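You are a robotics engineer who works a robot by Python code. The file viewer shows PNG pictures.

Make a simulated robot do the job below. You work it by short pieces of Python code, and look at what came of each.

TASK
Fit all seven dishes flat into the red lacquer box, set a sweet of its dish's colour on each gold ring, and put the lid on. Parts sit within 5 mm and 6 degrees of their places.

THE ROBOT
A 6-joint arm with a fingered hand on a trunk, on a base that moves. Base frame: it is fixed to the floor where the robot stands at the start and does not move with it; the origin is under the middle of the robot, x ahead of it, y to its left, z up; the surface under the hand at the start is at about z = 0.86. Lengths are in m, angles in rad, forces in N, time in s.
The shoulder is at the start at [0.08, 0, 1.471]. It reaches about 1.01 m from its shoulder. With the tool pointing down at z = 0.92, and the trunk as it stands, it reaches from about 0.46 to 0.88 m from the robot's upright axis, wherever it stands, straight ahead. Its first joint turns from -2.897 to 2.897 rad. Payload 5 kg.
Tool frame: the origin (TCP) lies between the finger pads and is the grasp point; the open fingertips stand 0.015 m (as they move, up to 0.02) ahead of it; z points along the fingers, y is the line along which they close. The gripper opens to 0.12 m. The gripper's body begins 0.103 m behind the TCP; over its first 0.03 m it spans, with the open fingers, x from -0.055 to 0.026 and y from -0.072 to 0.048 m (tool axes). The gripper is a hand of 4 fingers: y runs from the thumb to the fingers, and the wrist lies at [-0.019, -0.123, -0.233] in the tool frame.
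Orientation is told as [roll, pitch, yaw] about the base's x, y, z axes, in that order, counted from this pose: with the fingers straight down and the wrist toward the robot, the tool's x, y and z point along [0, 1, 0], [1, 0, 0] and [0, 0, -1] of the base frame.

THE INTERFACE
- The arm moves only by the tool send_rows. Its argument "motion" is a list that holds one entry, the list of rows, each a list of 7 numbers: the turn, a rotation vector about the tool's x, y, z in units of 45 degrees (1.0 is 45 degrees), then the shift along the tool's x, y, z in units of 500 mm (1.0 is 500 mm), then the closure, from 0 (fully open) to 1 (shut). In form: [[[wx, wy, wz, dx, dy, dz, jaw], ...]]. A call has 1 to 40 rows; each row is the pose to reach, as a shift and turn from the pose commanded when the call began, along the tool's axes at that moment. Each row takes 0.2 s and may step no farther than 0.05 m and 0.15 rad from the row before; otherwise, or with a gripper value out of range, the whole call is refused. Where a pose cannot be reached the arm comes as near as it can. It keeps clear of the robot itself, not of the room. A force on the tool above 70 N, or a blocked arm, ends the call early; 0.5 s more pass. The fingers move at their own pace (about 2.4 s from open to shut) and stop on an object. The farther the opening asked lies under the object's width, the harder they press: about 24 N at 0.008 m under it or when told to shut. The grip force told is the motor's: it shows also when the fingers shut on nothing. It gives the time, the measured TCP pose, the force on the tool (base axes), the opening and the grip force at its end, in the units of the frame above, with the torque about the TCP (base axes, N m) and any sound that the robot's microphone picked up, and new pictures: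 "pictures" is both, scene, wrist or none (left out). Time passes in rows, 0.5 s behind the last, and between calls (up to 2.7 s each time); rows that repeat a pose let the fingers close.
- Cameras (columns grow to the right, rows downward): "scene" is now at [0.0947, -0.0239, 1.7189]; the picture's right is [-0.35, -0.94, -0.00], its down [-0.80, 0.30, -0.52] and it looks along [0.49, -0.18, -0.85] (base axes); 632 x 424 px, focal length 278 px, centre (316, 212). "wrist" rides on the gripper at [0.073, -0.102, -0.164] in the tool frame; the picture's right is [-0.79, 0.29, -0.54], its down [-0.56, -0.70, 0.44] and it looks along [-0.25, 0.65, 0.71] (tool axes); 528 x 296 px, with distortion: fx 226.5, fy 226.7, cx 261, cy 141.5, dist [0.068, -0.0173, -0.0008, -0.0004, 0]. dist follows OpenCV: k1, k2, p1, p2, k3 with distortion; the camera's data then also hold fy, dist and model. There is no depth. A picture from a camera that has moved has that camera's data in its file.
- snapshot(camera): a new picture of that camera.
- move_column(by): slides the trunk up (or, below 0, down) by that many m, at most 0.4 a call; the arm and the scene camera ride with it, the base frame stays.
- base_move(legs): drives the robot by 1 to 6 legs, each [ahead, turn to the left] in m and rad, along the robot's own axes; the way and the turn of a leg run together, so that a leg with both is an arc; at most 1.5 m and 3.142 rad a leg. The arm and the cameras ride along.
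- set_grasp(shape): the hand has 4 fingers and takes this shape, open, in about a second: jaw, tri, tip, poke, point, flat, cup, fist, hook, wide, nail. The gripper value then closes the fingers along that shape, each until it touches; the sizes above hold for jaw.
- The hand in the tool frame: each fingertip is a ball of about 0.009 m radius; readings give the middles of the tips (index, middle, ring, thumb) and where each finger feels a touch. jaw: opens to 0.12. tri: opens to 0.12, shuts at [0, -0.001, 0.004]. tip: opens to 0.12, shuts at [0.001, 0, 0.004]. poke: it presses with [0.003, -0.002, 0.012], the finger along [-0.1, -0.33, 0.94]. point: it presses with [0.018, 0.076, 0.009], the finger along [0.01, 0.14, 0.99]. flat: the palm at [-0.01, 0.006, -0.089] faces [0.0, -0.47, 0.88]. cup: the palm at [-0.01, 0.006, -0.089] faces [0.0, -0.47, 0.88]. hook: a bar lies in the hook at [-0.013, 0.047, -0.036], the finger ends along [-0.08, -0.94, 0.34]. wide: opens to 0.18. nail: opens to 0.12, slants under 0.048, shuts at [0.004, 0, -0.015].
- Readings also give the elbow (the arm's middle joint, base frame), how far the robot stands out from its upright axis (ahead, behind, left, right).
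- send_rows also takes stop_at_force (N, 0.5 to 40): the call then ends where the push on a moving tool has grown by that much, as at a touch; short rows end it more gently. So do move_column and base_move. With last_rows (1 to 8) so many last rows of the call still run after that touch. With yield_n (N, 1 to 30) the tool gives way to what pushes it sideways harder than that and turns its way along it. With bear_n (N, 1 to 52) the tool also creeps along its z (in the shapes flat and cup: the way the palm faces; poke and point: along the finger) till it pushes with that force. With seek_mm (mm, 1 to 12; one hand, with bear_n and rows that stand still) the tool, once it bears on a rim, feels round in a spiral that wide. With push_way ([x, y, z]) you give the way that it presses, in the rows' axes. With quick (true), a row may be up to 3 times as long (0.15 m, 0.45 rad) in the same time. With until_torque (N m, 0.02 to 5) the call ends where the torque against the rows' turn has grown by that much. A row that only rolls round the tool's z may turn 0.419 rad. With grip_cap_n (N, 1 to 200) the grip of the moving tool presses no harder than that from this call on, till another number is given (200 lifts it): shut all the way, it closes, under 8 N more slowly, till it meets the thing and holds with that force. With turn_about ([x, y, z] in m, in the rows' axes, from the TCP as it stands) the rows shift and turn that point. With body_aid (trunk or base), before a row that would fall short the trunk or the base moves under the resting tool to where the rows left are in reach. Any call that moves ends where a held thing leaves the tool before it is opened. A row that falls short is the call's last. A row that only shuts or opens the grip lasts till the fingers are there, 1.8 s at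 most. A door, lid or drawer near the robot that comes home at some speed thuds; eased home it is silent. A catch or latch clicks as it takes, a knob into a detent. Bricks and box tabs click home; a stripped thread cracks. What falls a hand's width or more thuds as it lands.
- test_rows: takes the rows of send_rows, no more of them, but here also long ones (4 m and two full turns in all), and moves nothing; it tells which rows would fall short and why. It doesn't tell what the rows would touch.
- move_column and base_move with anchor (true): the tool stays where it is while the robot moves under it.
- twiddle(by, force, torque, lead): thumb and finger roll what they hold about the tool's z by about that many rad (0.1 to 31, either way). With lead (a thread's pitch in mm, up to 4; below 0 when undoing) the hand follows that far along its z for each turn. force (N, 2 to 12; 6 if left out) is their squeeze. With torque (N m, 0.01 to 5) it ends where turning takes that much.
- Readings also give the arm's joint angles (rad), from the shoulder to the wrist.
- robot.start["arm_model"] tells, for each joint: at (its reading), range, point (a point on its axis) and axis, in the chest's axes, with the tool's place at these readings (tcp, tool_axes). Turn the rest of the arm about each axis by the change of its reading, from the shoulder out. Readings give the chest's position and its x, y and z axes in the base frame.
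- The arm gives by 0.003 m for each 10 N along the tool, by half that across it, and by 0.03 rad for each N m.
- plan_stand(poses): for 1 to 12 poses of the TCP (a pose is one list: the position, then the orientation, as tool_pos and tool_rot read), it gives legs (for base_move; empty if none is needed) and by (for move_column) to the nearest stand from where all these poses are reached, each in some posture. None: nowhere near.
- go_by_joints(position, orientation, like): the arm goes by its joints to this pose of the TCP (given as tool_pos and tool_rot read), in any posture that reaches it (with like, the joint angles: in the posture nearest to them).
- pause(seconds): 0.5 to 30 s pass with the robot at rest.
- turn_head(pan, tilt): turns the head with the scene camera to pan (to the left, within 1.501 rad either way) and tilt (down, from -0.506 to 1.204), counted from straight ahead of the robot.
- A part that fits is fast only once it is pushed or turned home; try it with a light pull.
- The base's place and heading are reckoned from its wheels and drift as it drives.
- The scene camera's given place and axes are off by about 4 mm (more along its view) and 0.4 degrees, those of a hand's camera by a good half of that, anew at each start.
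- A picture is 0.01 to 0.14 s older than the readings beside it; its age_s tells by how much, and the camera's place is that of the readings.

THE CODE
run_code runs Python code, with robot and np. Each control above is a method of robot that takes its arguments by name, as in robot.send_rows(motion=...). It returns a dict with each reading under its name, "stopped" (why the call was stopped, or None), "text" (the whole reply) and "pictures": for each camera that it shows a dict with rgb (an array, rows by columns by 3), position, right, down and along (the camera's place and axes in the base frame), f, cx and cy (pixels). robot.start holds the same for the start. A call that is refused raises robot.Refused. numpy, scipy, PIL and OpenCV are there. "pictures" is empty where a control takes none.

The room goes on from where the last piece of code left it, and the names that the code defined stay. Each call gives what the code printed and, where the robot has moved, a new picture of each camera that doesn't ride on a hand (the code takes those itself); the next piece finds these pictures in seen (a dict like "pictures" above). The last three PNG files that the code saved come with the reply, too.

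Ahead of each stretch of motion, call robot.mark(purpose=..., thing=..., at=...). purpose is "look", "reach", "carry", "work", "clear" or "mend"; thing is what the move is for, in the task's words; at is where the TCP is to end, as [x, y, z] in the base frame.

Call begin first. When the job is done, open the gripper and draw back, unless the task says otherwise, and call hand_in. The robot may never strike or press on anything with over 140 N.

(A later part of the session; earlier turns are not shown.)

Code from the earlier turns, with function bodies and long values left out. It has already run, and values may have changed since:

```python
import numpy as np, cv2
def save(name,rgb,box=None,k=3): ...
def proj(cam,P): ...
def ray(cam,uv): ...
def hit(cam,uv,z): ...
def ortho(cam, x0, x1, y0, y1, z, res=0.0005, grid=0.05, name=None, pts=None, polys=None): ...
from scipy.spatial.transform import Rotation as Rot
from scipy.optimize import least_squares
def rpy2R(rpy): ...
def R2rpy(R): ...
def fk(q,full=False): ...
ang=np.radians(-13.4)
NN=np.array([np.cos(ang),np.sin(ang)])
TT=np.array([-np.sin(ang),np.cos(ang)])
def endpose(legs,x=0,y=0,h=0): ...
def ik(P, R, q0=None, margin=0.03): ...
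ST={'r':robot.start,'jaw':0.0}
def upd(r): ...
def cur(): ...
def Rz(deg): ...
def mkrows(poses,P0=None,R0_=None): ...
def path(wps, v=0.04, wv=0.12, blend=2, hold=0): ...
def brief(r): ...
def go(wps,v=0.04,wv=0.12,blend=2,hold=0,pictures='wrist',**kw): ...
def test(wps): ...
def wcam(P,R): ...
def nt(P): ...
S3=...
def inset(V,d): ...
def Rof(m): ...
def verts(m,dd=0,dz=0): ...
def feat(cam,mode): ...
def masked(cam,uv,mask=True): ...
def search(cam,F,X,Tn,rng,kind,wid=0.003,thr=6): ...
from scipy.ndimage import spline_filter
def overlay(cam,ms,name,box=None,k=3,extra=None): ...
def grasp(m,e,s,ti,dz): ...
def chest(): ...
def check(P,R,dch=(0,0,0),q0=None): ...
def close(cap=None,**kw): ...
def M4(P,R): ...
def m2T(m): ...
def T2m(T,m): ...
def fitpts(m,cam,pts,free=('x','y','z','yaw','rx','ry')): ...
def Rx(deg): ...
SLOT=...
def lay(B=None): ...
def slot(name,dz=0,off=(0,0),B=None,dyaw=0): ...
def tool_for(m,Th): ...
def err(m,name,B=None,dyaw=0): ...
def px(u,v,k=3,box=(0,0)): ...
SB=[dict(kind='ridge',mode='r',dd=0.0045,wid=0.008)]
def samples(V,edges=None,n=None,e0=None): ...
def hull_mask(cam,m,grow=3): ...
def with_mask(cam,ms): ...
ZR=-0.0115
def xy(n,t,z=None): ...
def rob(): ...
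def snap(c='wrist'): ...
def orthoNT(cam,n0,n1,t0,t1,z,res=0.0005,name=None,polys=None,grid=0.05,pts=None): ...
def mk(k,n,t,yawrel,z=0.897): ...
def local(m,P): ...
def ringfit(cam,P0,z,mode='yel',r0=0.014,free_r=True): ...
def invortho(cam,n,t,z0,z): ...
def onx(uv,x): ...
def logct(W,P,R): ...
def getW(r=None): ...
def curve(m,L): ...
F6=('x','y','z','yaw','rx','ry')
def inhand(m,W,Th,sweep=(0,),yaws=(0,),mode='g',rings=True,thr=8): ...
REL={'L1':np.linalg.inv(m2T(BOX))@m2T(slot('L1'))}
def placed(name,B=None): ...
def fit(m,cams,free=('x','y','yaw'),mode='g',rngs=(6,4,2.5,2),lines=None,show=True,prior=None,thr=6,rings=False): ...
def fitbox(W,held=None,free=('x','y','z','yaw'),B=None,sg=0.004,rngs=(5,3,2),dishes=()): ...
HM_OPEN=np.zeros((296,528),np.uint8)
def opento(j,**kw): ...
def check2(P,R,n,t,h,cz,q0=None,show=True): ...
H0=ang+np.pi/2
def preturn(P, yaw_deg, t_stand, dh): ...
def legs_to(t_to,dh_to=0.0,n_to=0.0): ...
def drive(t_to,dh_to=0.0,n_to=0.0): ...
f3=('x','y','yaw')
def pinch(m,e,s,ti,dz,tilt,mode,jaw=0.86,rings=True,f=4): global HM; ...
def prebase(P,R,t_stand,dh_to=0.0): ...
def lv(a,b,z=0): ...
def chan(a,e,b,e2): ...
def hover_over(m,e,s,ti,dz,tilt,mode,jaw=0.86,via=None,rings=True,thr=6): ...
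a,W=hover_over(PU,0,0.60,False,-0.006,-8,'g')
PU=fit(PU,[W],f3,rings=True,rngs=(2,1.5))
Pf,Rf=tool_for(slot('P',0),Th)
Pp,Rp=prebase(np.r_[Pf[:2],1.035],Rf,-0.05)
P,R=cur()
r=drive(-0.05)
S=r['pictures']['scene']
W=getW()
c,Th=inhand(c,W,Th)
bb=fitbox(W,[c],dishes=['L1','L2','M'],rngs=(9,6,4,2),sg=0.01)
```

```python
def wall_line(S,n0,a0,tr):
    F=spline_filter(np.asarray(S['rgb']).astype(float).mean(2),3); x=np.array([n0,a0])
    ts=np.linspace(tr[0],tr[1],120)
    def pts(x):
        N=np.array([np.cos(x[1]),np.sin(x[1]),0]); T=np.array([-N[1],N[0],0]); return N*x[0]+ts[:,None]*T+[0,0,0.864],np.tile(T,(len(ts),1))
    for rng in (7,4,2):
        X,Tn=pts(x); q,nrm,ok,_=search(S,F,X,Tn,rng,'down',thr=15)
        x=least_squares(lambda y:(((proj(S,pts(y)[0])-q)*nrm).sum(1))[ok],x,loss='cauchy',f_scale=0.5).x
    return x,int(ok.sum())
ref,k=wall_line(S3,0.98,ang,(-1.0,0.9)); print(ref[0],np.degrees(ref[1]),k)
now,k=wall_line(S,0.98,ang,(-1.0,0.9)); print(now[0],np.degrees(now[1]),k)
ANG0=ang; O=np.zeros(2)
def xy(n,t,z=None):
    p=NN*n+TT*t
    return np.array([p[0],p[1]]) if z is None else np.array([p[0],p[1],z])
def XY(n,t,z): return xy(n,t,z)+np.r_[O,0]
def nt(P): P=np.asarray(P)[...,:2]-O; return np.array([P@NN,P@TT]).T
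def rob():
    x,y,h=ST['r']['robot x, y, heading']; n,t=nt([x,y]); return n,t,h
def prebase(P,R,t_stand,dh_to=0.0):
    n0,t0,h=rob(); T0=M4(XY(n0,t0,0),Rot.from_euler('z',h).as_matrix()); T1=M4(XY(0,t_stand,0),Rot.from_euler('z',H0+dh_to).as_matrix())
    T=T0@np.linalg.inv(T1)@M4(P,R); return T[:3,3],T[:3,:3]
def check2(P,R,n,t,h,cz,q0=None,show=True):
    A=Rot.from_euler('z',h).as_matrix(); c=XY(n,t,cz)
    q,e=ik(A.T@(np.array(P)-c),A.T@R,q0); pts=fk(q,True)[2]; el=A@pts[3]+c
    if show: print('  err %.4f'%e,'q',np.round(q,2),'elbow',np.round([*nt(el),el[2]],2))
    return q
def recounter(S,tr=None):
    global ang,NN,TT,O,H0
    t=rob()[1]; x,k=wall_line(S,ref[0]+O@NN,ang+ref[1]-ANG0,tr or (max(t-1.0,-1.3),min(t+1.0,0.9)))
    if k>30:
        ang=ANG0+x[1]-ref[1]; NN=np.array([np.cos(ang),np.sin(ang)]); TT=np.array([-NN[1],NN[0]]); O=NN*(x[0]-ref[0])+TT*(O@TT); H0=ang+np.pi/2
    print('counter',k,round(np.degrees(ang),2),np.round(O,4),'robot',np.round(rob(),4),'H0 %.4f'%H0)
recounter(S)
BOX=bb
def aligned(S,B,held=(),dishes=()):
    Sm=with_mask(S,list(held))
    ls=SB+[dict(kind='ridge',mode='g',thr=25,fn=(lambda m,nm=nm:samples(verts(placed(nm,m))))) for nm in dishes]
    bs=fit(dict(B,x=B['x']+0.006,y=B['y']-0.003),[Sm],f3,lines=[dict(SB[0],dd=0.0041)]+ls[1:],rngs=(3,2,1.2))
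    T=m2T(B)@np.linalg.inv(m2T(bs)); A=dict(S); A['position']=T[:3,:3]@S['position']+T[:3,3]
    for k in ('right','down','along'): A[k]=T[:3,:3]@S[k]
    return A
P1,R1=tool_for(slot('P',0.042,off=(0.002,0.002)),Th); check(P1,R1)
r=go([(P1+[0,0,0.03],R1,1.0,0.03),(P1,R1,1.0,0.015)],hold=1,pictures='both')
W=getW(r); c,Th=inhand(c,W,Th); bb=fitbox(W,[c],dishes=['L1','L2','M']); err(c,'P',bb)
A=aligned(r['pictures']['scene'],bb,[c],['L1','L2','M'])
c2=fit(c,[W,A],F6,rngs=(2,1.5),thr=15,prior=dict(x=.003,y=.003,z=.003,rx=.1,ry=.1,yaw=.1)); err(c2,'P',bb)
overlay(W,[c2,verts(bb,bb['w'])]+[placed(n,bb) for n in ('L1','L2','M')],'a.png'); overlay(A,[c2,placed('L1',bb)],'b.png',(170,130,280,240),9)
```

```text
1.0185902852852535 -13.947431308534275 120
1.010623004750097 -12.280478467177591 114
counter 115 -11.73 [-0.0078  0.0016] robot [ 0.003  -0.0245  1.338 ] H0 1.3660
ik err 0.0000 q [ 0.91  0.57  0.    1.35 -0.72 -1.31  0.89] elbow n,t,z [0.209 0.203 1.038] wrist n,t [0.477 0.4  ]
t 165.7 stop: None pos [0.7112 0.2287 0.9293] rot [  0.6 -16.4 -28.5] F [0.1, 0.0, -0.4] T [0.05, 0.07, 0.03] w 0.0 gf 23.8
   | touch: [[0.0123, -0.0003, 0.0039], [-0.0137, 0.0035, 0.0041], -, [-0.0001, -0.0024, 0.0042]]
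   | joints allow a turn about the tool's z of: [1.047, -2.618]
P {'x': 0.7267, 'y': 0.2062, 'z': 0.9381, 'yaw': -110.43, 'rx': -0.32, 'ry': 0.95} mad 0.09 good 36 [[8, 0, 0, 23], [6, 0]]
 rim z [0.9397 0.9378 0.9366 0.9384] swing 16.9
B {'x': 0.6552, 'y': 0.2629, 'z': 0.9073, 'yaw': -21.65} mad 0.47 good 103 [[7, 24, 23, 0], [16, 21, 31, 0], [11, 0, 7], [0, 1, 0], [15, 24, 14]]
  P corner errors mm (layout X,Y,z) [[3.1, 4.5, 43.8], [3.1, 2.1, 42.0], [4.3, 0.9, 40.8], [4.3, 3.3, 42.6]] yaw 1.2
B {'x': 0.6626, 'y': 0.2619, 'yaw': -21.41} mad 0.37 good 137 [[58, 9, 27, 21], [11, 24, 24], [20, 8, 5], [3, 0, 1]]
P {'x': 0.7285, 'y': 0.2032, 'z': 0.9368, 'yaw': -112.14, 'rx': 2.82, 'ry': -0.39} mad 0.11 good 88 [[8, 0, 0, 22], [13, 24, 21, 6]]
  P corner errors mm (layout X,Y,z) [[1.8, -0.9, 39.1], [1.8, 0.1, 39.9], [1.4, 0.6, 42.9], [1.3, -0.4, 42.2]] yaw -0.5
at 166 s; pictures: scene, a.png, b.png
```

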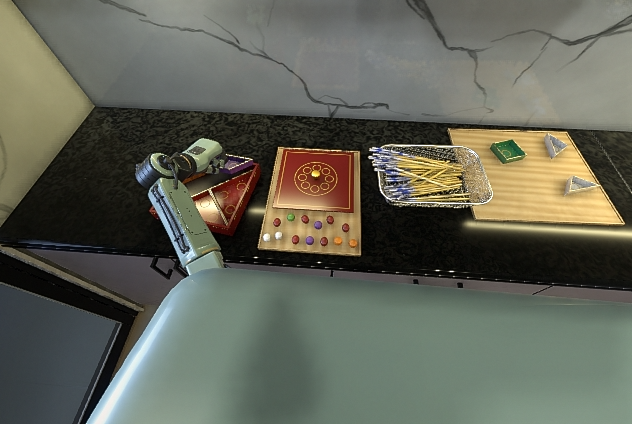

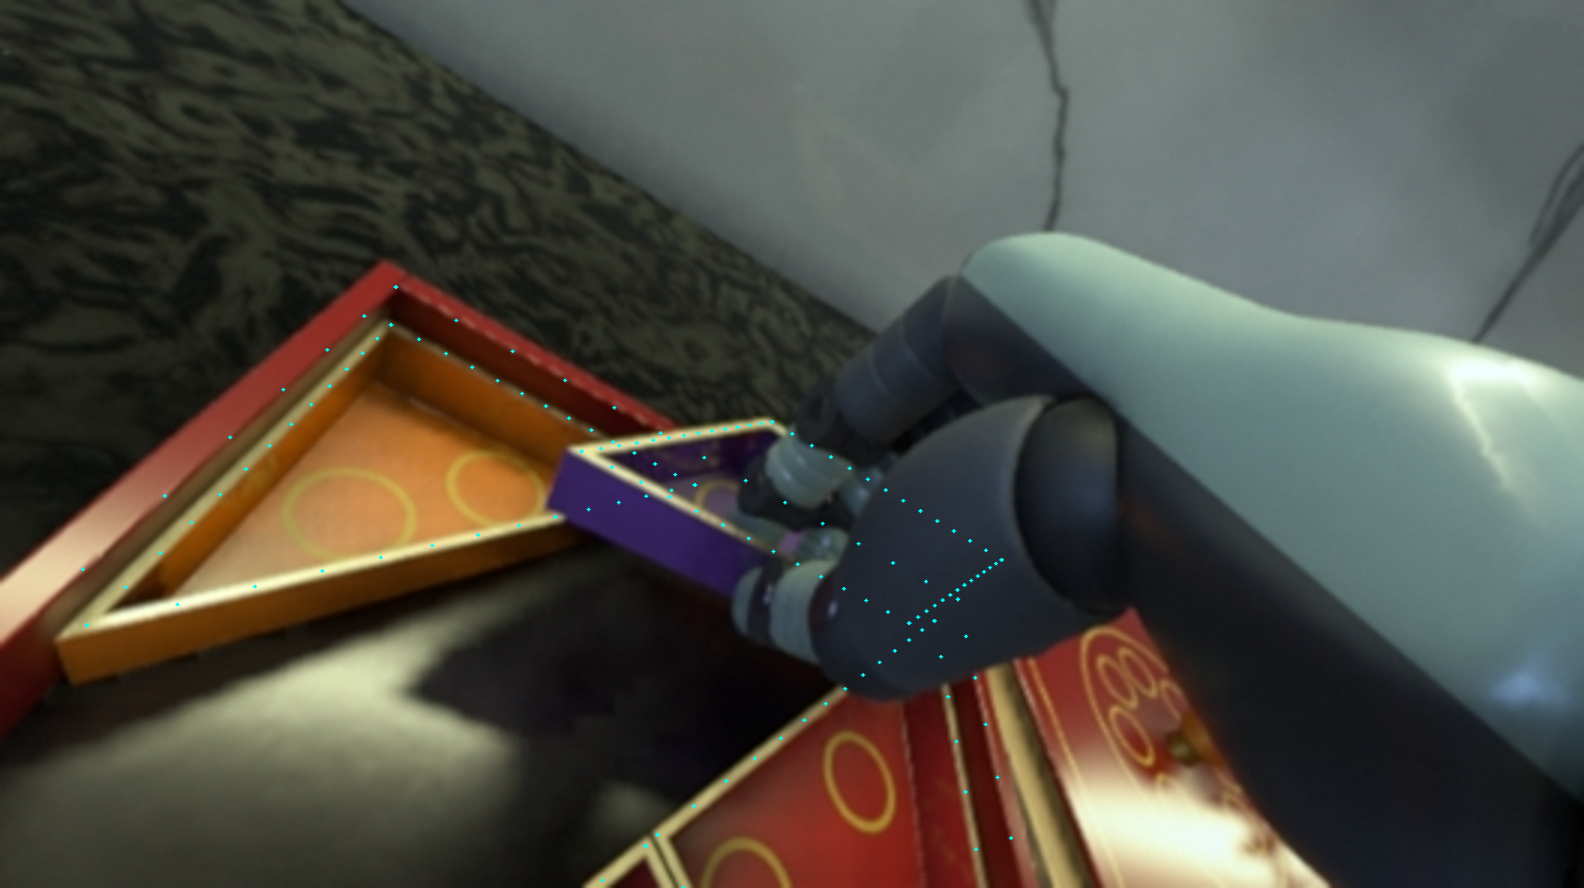

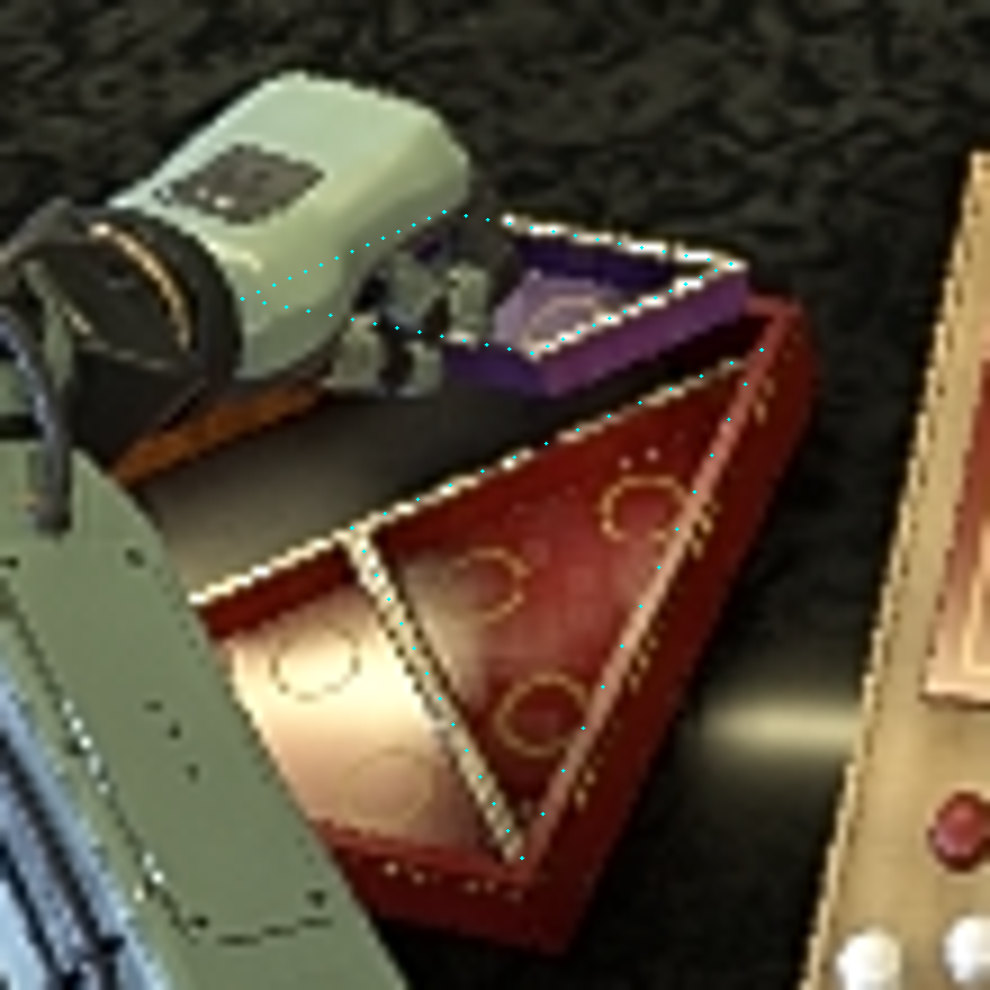

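```python
def avg(a,b,w=0.5):
    m=dict(a)
    for k in F6: m[k]=a.get(k,0)*(1-w)+b.get(k,0)*w
    return m
BOX=bb; c=avg(c,c2); Th=np.linalg.inv(M4(*cur()))@m2T(c)
o=(0.003,0.003)
P1,R1=tool_for(slot('P',0.034,off=o),Th); P2,R2=tool_for(slot('P',0.011,off=o),Th)
r=go([(P1,R1,1.0,0.005),(P2,R2,1.0,0.005)],wv=0.03,blend=1,hold=2,stop_at_force=3,pictures='both')
def both(r,c,Th,name,dishes,mode='g',rings=True,box=(170,130,280,240)):
    W=getW(r); c,Th=inhand(c,W,Th,mode=mode,rings=rings); bb=fitbox(W,[c],dishes=dishes); err(c,name,bb)
    S=r['pictures']['scene'] if 'scene' in r['pictures'] else snap('scene')
    overlay(W,[c,verts(bb,bb['w'])]+[placed(n,bb) for n in dishes],'a.png',(60,60,400,296),4)
    uv=proj(S,[bb['x'],bb['y'],bb['z']]).astype(int); save('b.png',S['rgb'],(uv[0]-62,uv[1]-55,uv[0]+62,uv[1]+50),8)
    return W,c,Th,bb
W,c,Th,bb=both(r,c,Th,'P',['L1','L2','M'])
```

```text
t 167.8 stop: None pos [0.7101 0.2284 0.8998] rot [  0.2 -15.1 -28.4] F [0.4, 0.9, -1.5] T [0.05, 0.03, -0.01] w 0.0 gf 23.7
   | mean force: [-0.08, -0.15, -1.43]
   | touch: [[0.012, -0.0007, 0.0033], [-0.0115, 0.0028, 0.0042], -, [0.0021, -0.0023, 0.0041]]
   | joints allow a turn about the tool's z of: [1.047, -2.443]
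P {'x': 0.7265, 'y': 0.206, 'z': 0.9085, 'yaw': -110.76, 'rx': 2.47, 'ry': 0.94} mad 0.11 good 37 [[8, 0, 0, 23], [7, 0]]
 rim z [0.9087 0.9068 0.9083 0.9101] swing 12.7
B {'x': 0.6557, 'y': 0.2628, 'z': 0.9086, 'yaw': -21.56} mad 0.64 good 89 [[12, 30, 26, 0], [16, 28, 31, 0], [5, 2, 7], [2, 3, 0], [22, 24, 12]]
  P corner errors mm (layout X,Y,z) [[2.8, 4.4, 11.6], [2.8, 2.9, 9.8], [3.5, 2.2, 11.2], [3.5, 3.7, 13.1]] yaw 0.8
at 168 s; pictures: scene, a.png, b.png
```

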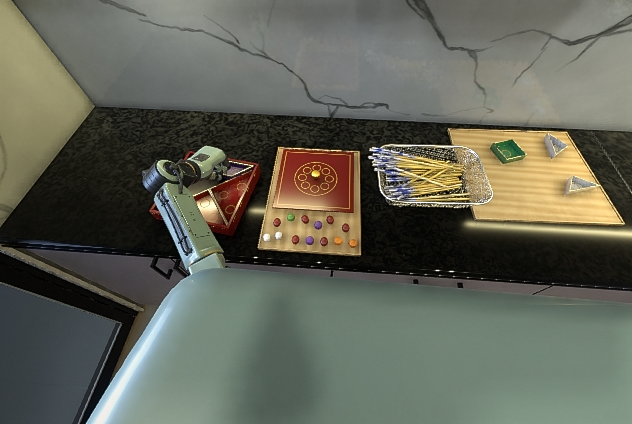

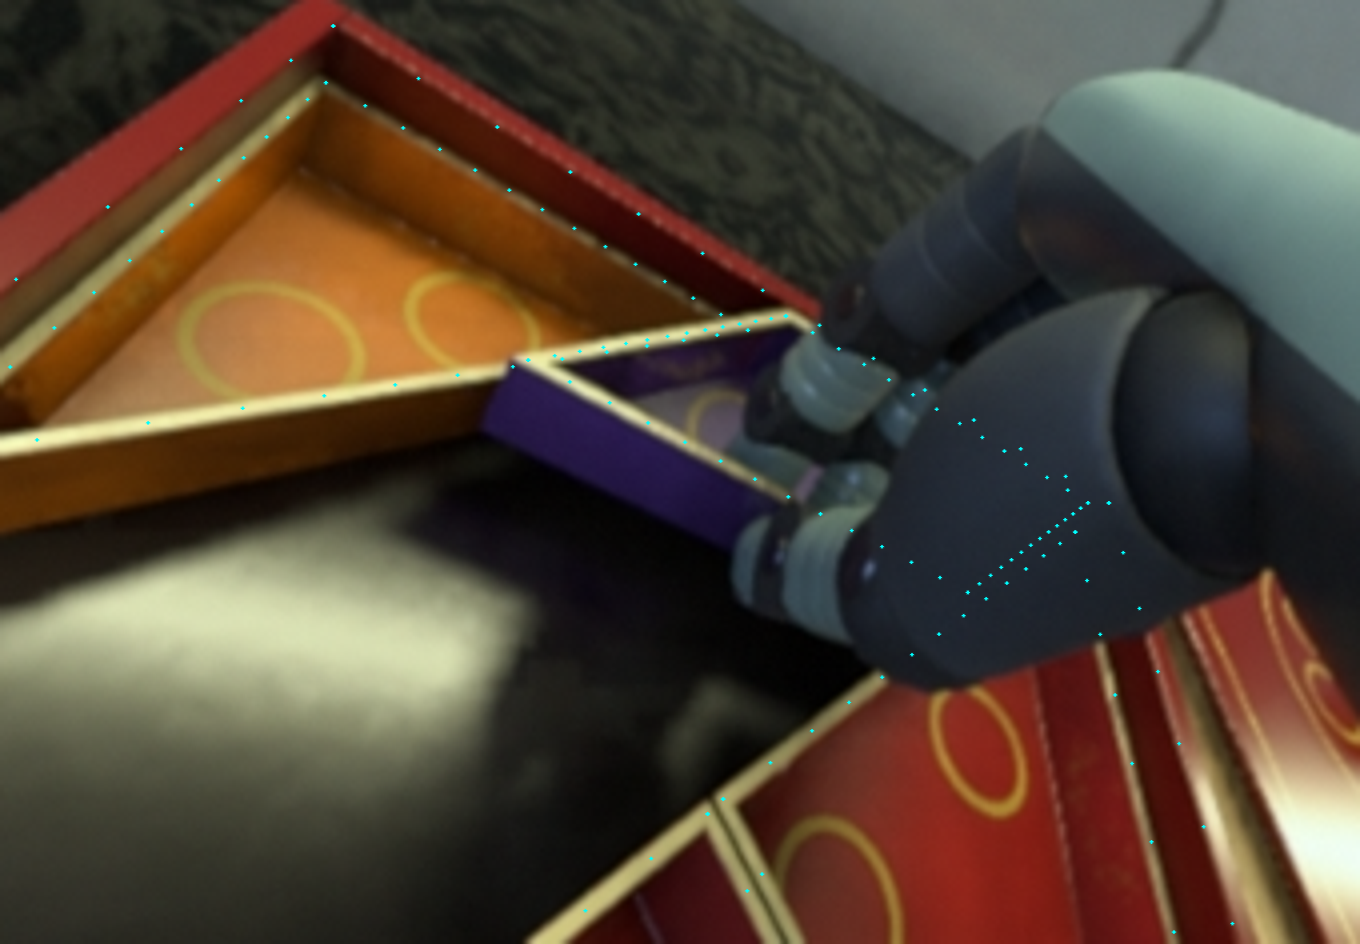

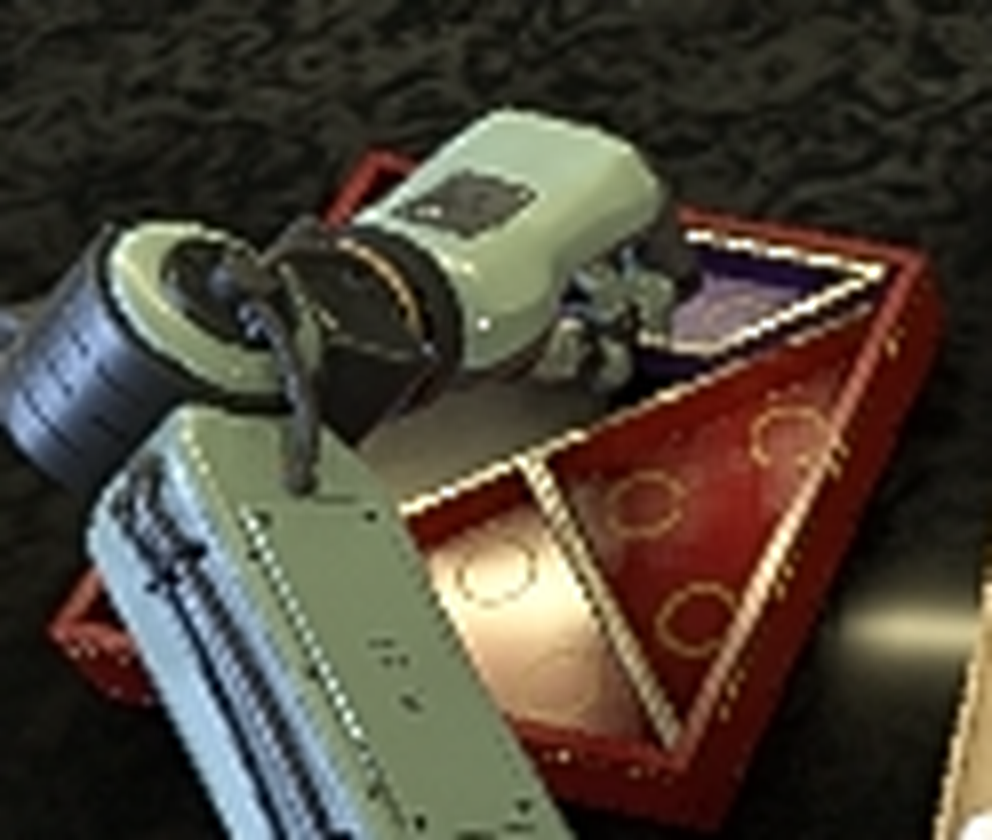

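```python
BOX=bb
P1,R1=tool_for(slot('P',0.002,off=(0.001,0.001)),Th); P2,R2=tool_for(slot('P',0.0,off=(-0.0015,-0.0015)),Th)
r=go([(P1,R1,1.0,0.004),(P2,R2@Rx(3),1.0,0.002)],wv=0.03,blend=1,hold=2,stop_at_force=4,pictures='both')
print('force in layout',np.array(r['wrist_force'])[:2]@lay()[1])
W,c,Th,bb=both(r,c,Th,'P',['L1','L2','M'])
```

```text
t 169.7 stop: None pos [0.7113 0.2224 0.8889] rot [ -1.5 -10.  -28.8] F [-1.7, 1.4, -1.3] T [0.02, 0.06, 0.0] w 0.0 gf 23.8
   | mean force: [-1.92, 1.63, -0.76]
   | touch: [[0.0129, -0.0015, 0.0045], [-0.0124, 0.002, 0.0043], -, [0.0008, -0.0031, 0.0045]]
   | joints allow a turn about the tool's z of: [0.873, -2.269]
force in layout [0.67751241 2.0954658 ]
P {'x': 0.7274, 'y': 0.2005, 'z': 0.8967, 'yaw': -110.93, 'rx': -0.65, 'ry': 0.29} mad 0.09 good 39 [[9, 0, 0, 23], [7, 0]]
 rim z [0.8974 0.8968 0.8959 0.8965] swing 10.7
B {'x': 0.655, 'y': 0.2616, 'z': 0.9082, 'yaw': -21.55} mad 0.54 good 98 [[12, 30, 24, 0], [15, 30, 29, 0], [5, 2, 7], [1, 3, 0], [24, 24, 14]]
  P corner errors mm (layout X,Y,z) [[-0.5, 1.2, 0.7], [-0.5, -0.1, 0.1], [0.1, -0.6, -0.8], [0.1, 0.6, -0.2]] yaw 0.6
at 170 s; pictures: scene, a.png, b.png
```

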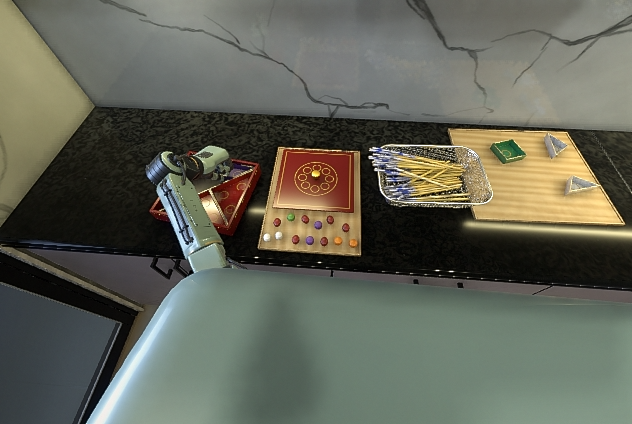

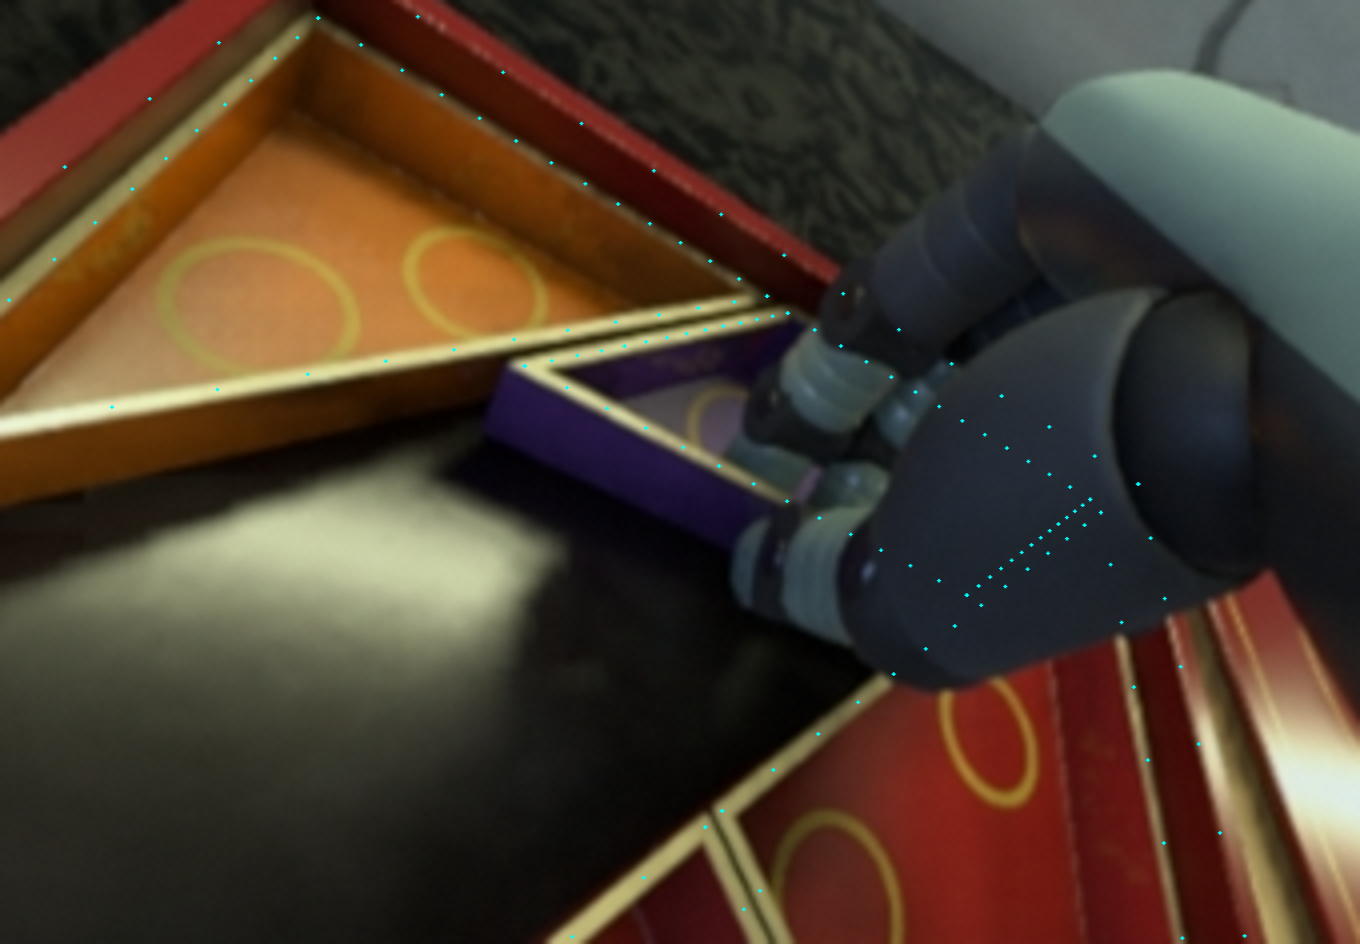

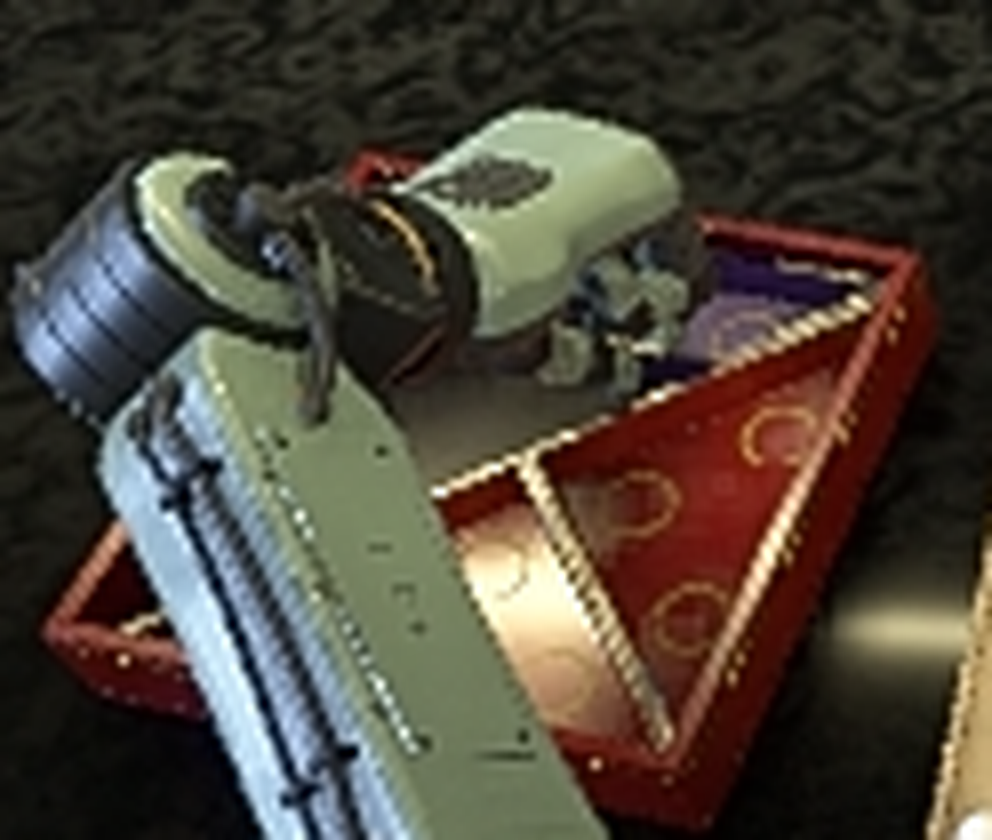

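```python
BOX=bb; REL['P']=np.linalg.inv(m2T(BOX))@m2T(dict(c,z=BOX['z']+ZR,rx=0,ry=0))
robot.mark(purpose='clear',thing='purple dish in the box',at=list(map(float,cur()[0]+[0,0,0.14])))
r=opento(0.91); HM=HM_OPEN
S=seen['scene']
def mk(k,n,t,yawrel,z=0.8953): p=XY(n,t,z); return dict(k=k,x=p[0],y=p[1],z=z,yaw=np.radians(yawrel)+ang)
orthoNT(S,0.55,1.0,-0.95,-0.5,0.8953,name='b.png')
WN=mk('S',0.68,-0.82,15)
Pg,yg=grasp(WN,1,0.36,True,-0.006); print(nt(Pg),yg-np.degrees(ang)); check2(Pg,Rz(yg)@Rx(6),0,-0.88,H0,1.36)
Tm=np.linalg.inv(M4(Pg,Rz(yg)@Rx(5)))@m2T(WN); Pf,Rf=tool_for(slot('S1'),Tm); print(nt(Pf),np.degrees(R2rpy(Rf)))
for tt in (0.1,0.2,0.3): q=check2(Pf,Rf,0,tt,H0,1.36); check2(Pf+[0,0,0.14],Rf,0,tt,H0,1.36,q)
Pp,Rp=prebase(Pg+xy(-0.06,-0.05,0.15),Rz(yg-15)@Rx(4),-0.90); print(nt(Pp)); check(Pp,Rp)
P,R=cur()
r=go([(P+[0,0,0.035],R,0.91,0.02),(P+xy(-0.01,-0.06,0.14),Rz(-15)@Rx(-6),0.89),(Pp,Rp,0.88)],hold=0,pictures='both')
S=r['pictures']['scene']; uv=proj(S,[BOX['x'],BOX['y'],BOX['z']]).astype(int); save('a.png',S['rgb'],(uv[0]-62,uv[1]-55,uv[0]+62,uv[1]+50),8)
```

```text
t 171.1 stop: None pos [0.7122 0.2226 0.8907] rot [ -1.5 -10.  -28.9] F [0.0, 0.5, 0.1] T [-0.01, -0.01, -0.01] w 0.0092 gf 0.2
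   | mean force: [-0.56, 1.09, -0.37]
   | joints allow a turn about the tool's z of: [0.873, -2.269]
[ 0.71074711 -0.79164881] 59.999999999999964
  err 0.0000 q [ 1.7   0.9   0.    0.78  0.5  -1.46 -1.17] elbow [ 0.34 -0.84  1.14]
[0.57028929 0.47800006] [-6.36110936e-15  5.00000000e+00 -6.65540227e+01]
  err 0.0000 q [ 0.93  0.67  0.    1.21 -0.58 -1.85  1.42] elbow [0.23 0.35 1.07]
  err 0.0318 q [ 0.92  0.75  0.    1.43 -0.69 -1.98  1.22] elbow [0.24 0.37 1.09]
  err 0.0000 q [ 1.07  0.53  0.    1.47 -0.58 -1.87  1.24] elbow [0.21 0.39 1.03]
  err 0.0356 q [ 1.05  0.61  0.    1.69 -0.69 -1.98  1.04] elbow [0.23 0.41 1.05]
  err 0.0000 q [ 1.24  0.43  0.    1.63 -0.56 -1.84  1.07] elbow [0.2  0.45 1.01]
  err 0.0316 q [ 1.22  0.53  0.    1.84 -0.66 -1.98  0.88] elbow [0.23 0.46 1.03]
[0.6549882  0.01503632]
ik err 0.0000 q [ 1.75  0.77  0.    1.49  0.49 -1.87 -0.73] elbow n,t,z [ 0.309 -0.012  1.096] wrist n,t [ 0.591 -0.072]
t 174.5 stop: None pos [ 0.6365 -0.117   1.0364] rot [ 0.2  3.7 31.5] F [0.8, -0.8, -1.4] T [0.02, 0.03, -0.01] w 0.0129 gf 0.2
   | joints allow a turn about the tool's z of: [1.92, -0.524]
at 174 s; pictures: scene, b.png, a.png
```

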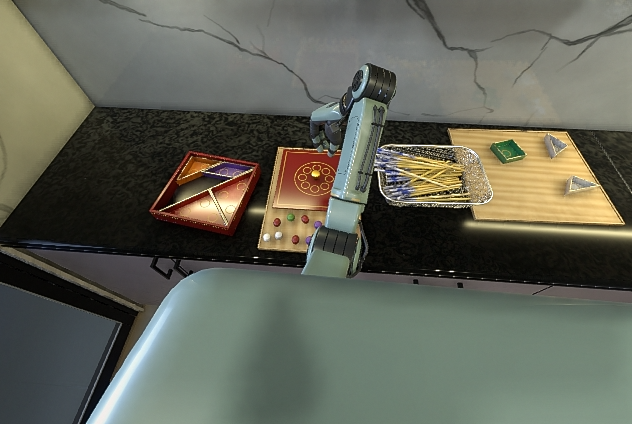

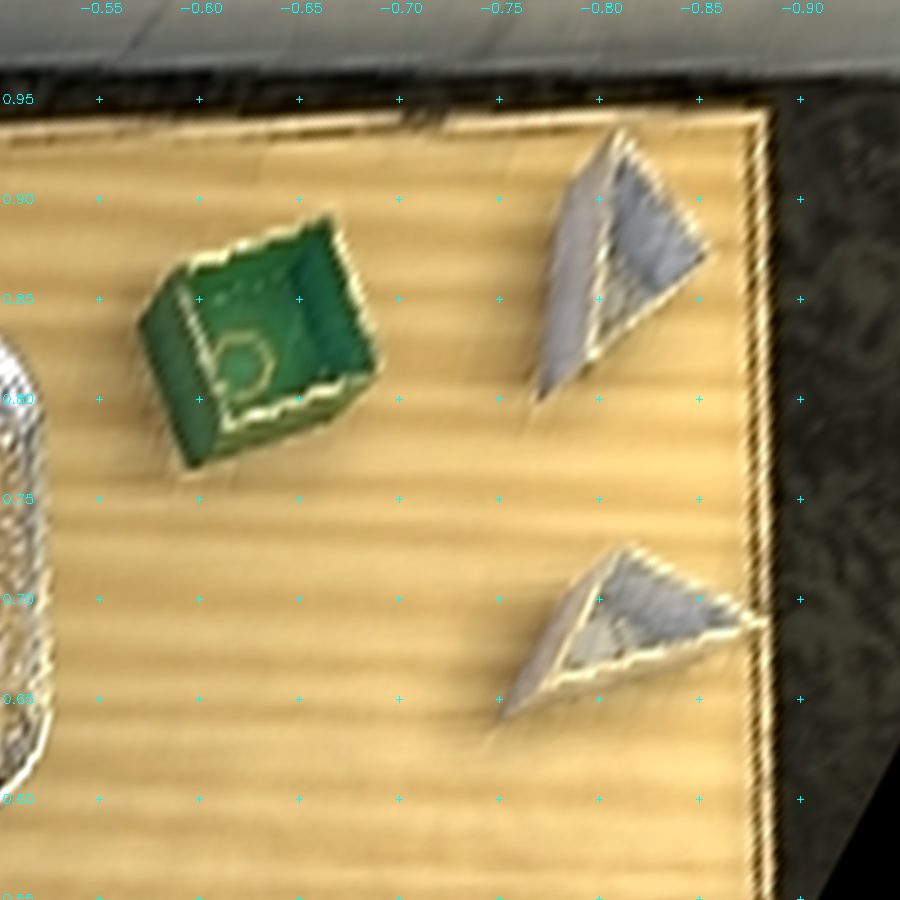

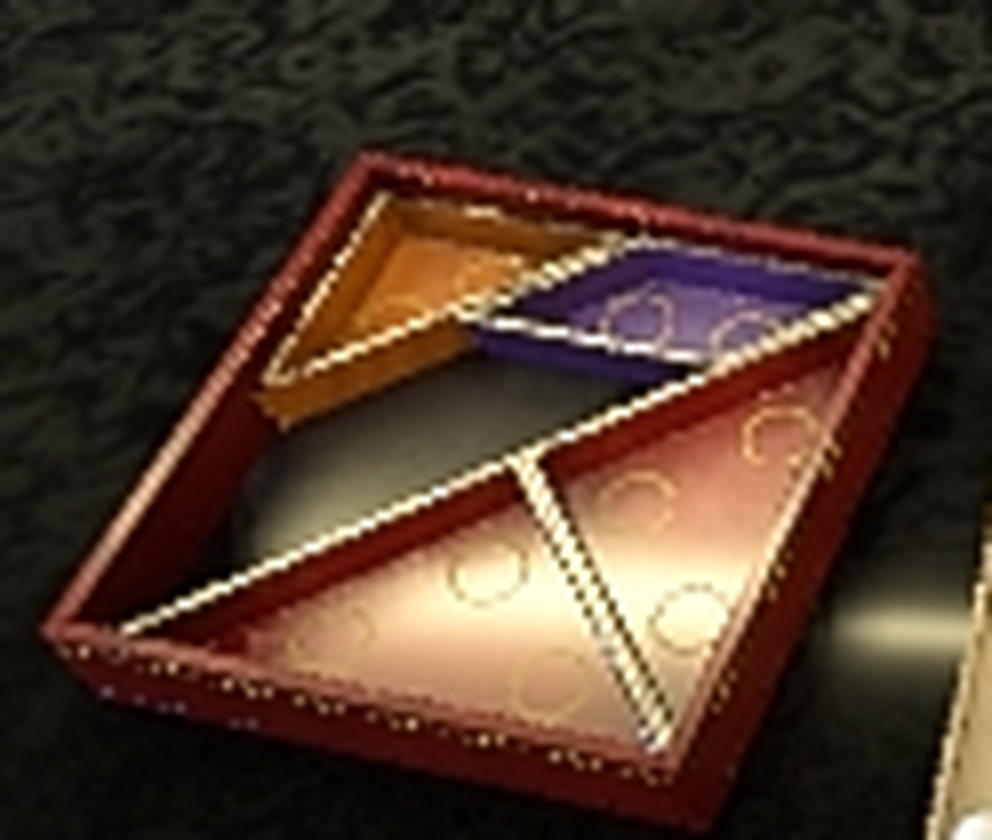

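```python
robot.mark(purpose='reach',thing='near white dish',at=list(map(float,Pg)))
r=drive(-0.90); recounter(r['pictures']['scene']); W=getW()
save('a.png',W['rgb'],None,3)
```

```text
t 179.6 stop: None pos [ 0.4706 -0.9376  1.0377] rot [ 0.2  3.8 35.5] F [-0.1, 0.2, 0.4] T [-0.02, 0.04, 0.01] w 0.0129 gf 0.0
robot n,t,h [ 0.0109 -0.9134  1.406 ]
counter 110 -11.5 [-0.0079  0.0016] robot [ 0.0072 -0.9134  1.406 ] H0 1.3701
at 180 s; pictures: scene, a.png
```

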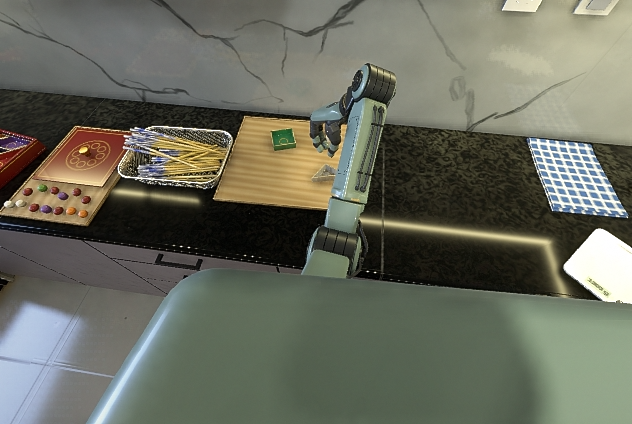

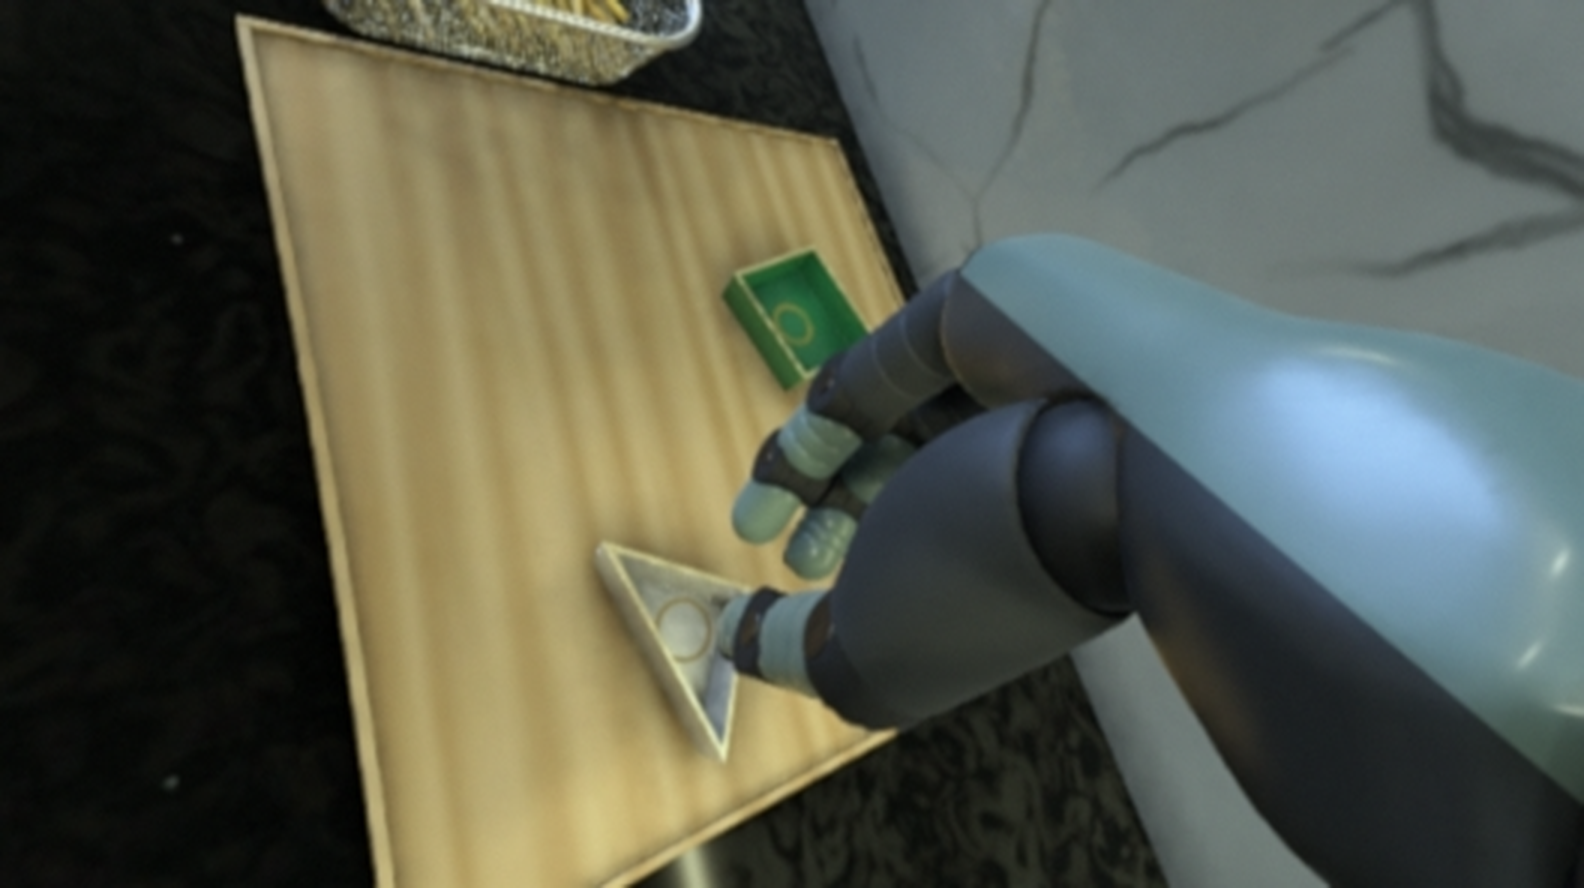

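```python
WN=fitpts(mk('S',0.68,-0.82,15),W,{2:px(607,547),0:px(722,752)},f3)
WN=fit(WN,[W],f3,mode='g',rngs=(2,1.5)); a=fit(WN,[W],('x','y','z','yaw'),mode='g',rngs=(2,1.5))
z=WN['z']-0.020; c_,r_,n_=ringfit(W,hit(W,px(683,631),z),z,mode='yel'); print(np.round(local(WN,c_),4),round(r_,4),n_)
print(nt(verts(WN)),np.degrees(WN['yaw']-ang))
overlay(W,[WN],'a.png',(180,165,280,265),9,extra=[c_])
```

```text
S {'x': 0.4874, 'y': -0.9492, 'yaw': 4.95} mad 0.09 good 39 [[1, 18, 21]]
S {'x': 0.4851, 'y': -0.9498, 'z': 0.9008, 'yaw': 4.88} mad 0.10 good 40 [[1, 18, 21]]
[ 0.0244 -0.0005 -0.02  ] 0.0144 28
[[ 0.69254861 -0.88409069]
 [ 0.72902243 -0.81705348]
 [ 0.66198521 -0.78057966]] 16.45013498983019
at 180 s; pictures: a.png
```

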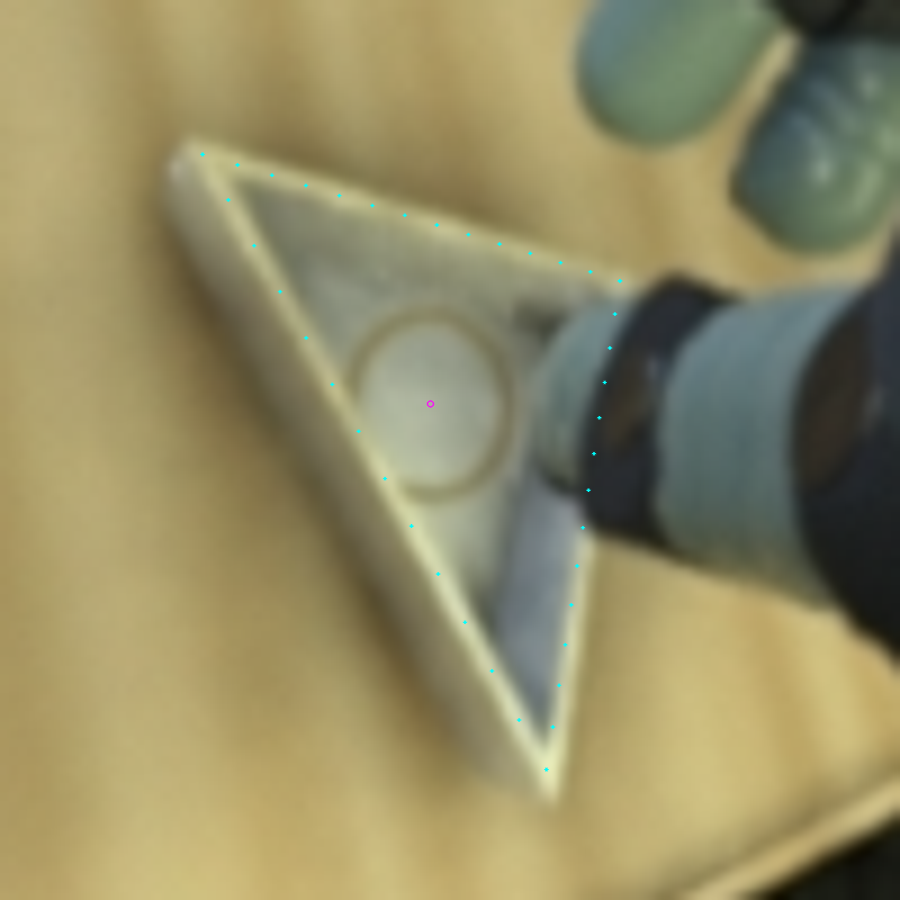

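```python
a,W=hover_over(WN,1,0.37,True,-0.006,5,'g',jaw=0.88,via=xy(-0.008,-0.008,0.075),rings='yel'); overlay(W,[a],'a.png',(160,130,320,290),6)
```

```text
ik err 0.0000 q [ 1.72  0.84  0.    0.89  0.51 -1.51 -1.16] elbow n,t,z [ 0.333 -0.865  1.116] wrist n,t [ 0.672 -0.903]
t 181.2 stop: None pos [ 0.5209 -0.9282  0.9187] rot [-0.1  5.  49.8] F [0.0, -1.0, 0.8] T [-0.01, -0.02, 0.0] w 0.0129 gf 0.1
   | joints allow a turn about the tool's z of: [2.618, -0.349]
S {'x': 0.4859, 'y': -0.9519, 'z': 0.897, 'yaw': 4.76} mad 0.12 good 54 [[11, 11, 24], [12]]
at 181 s; pictures: scene, a.png
```

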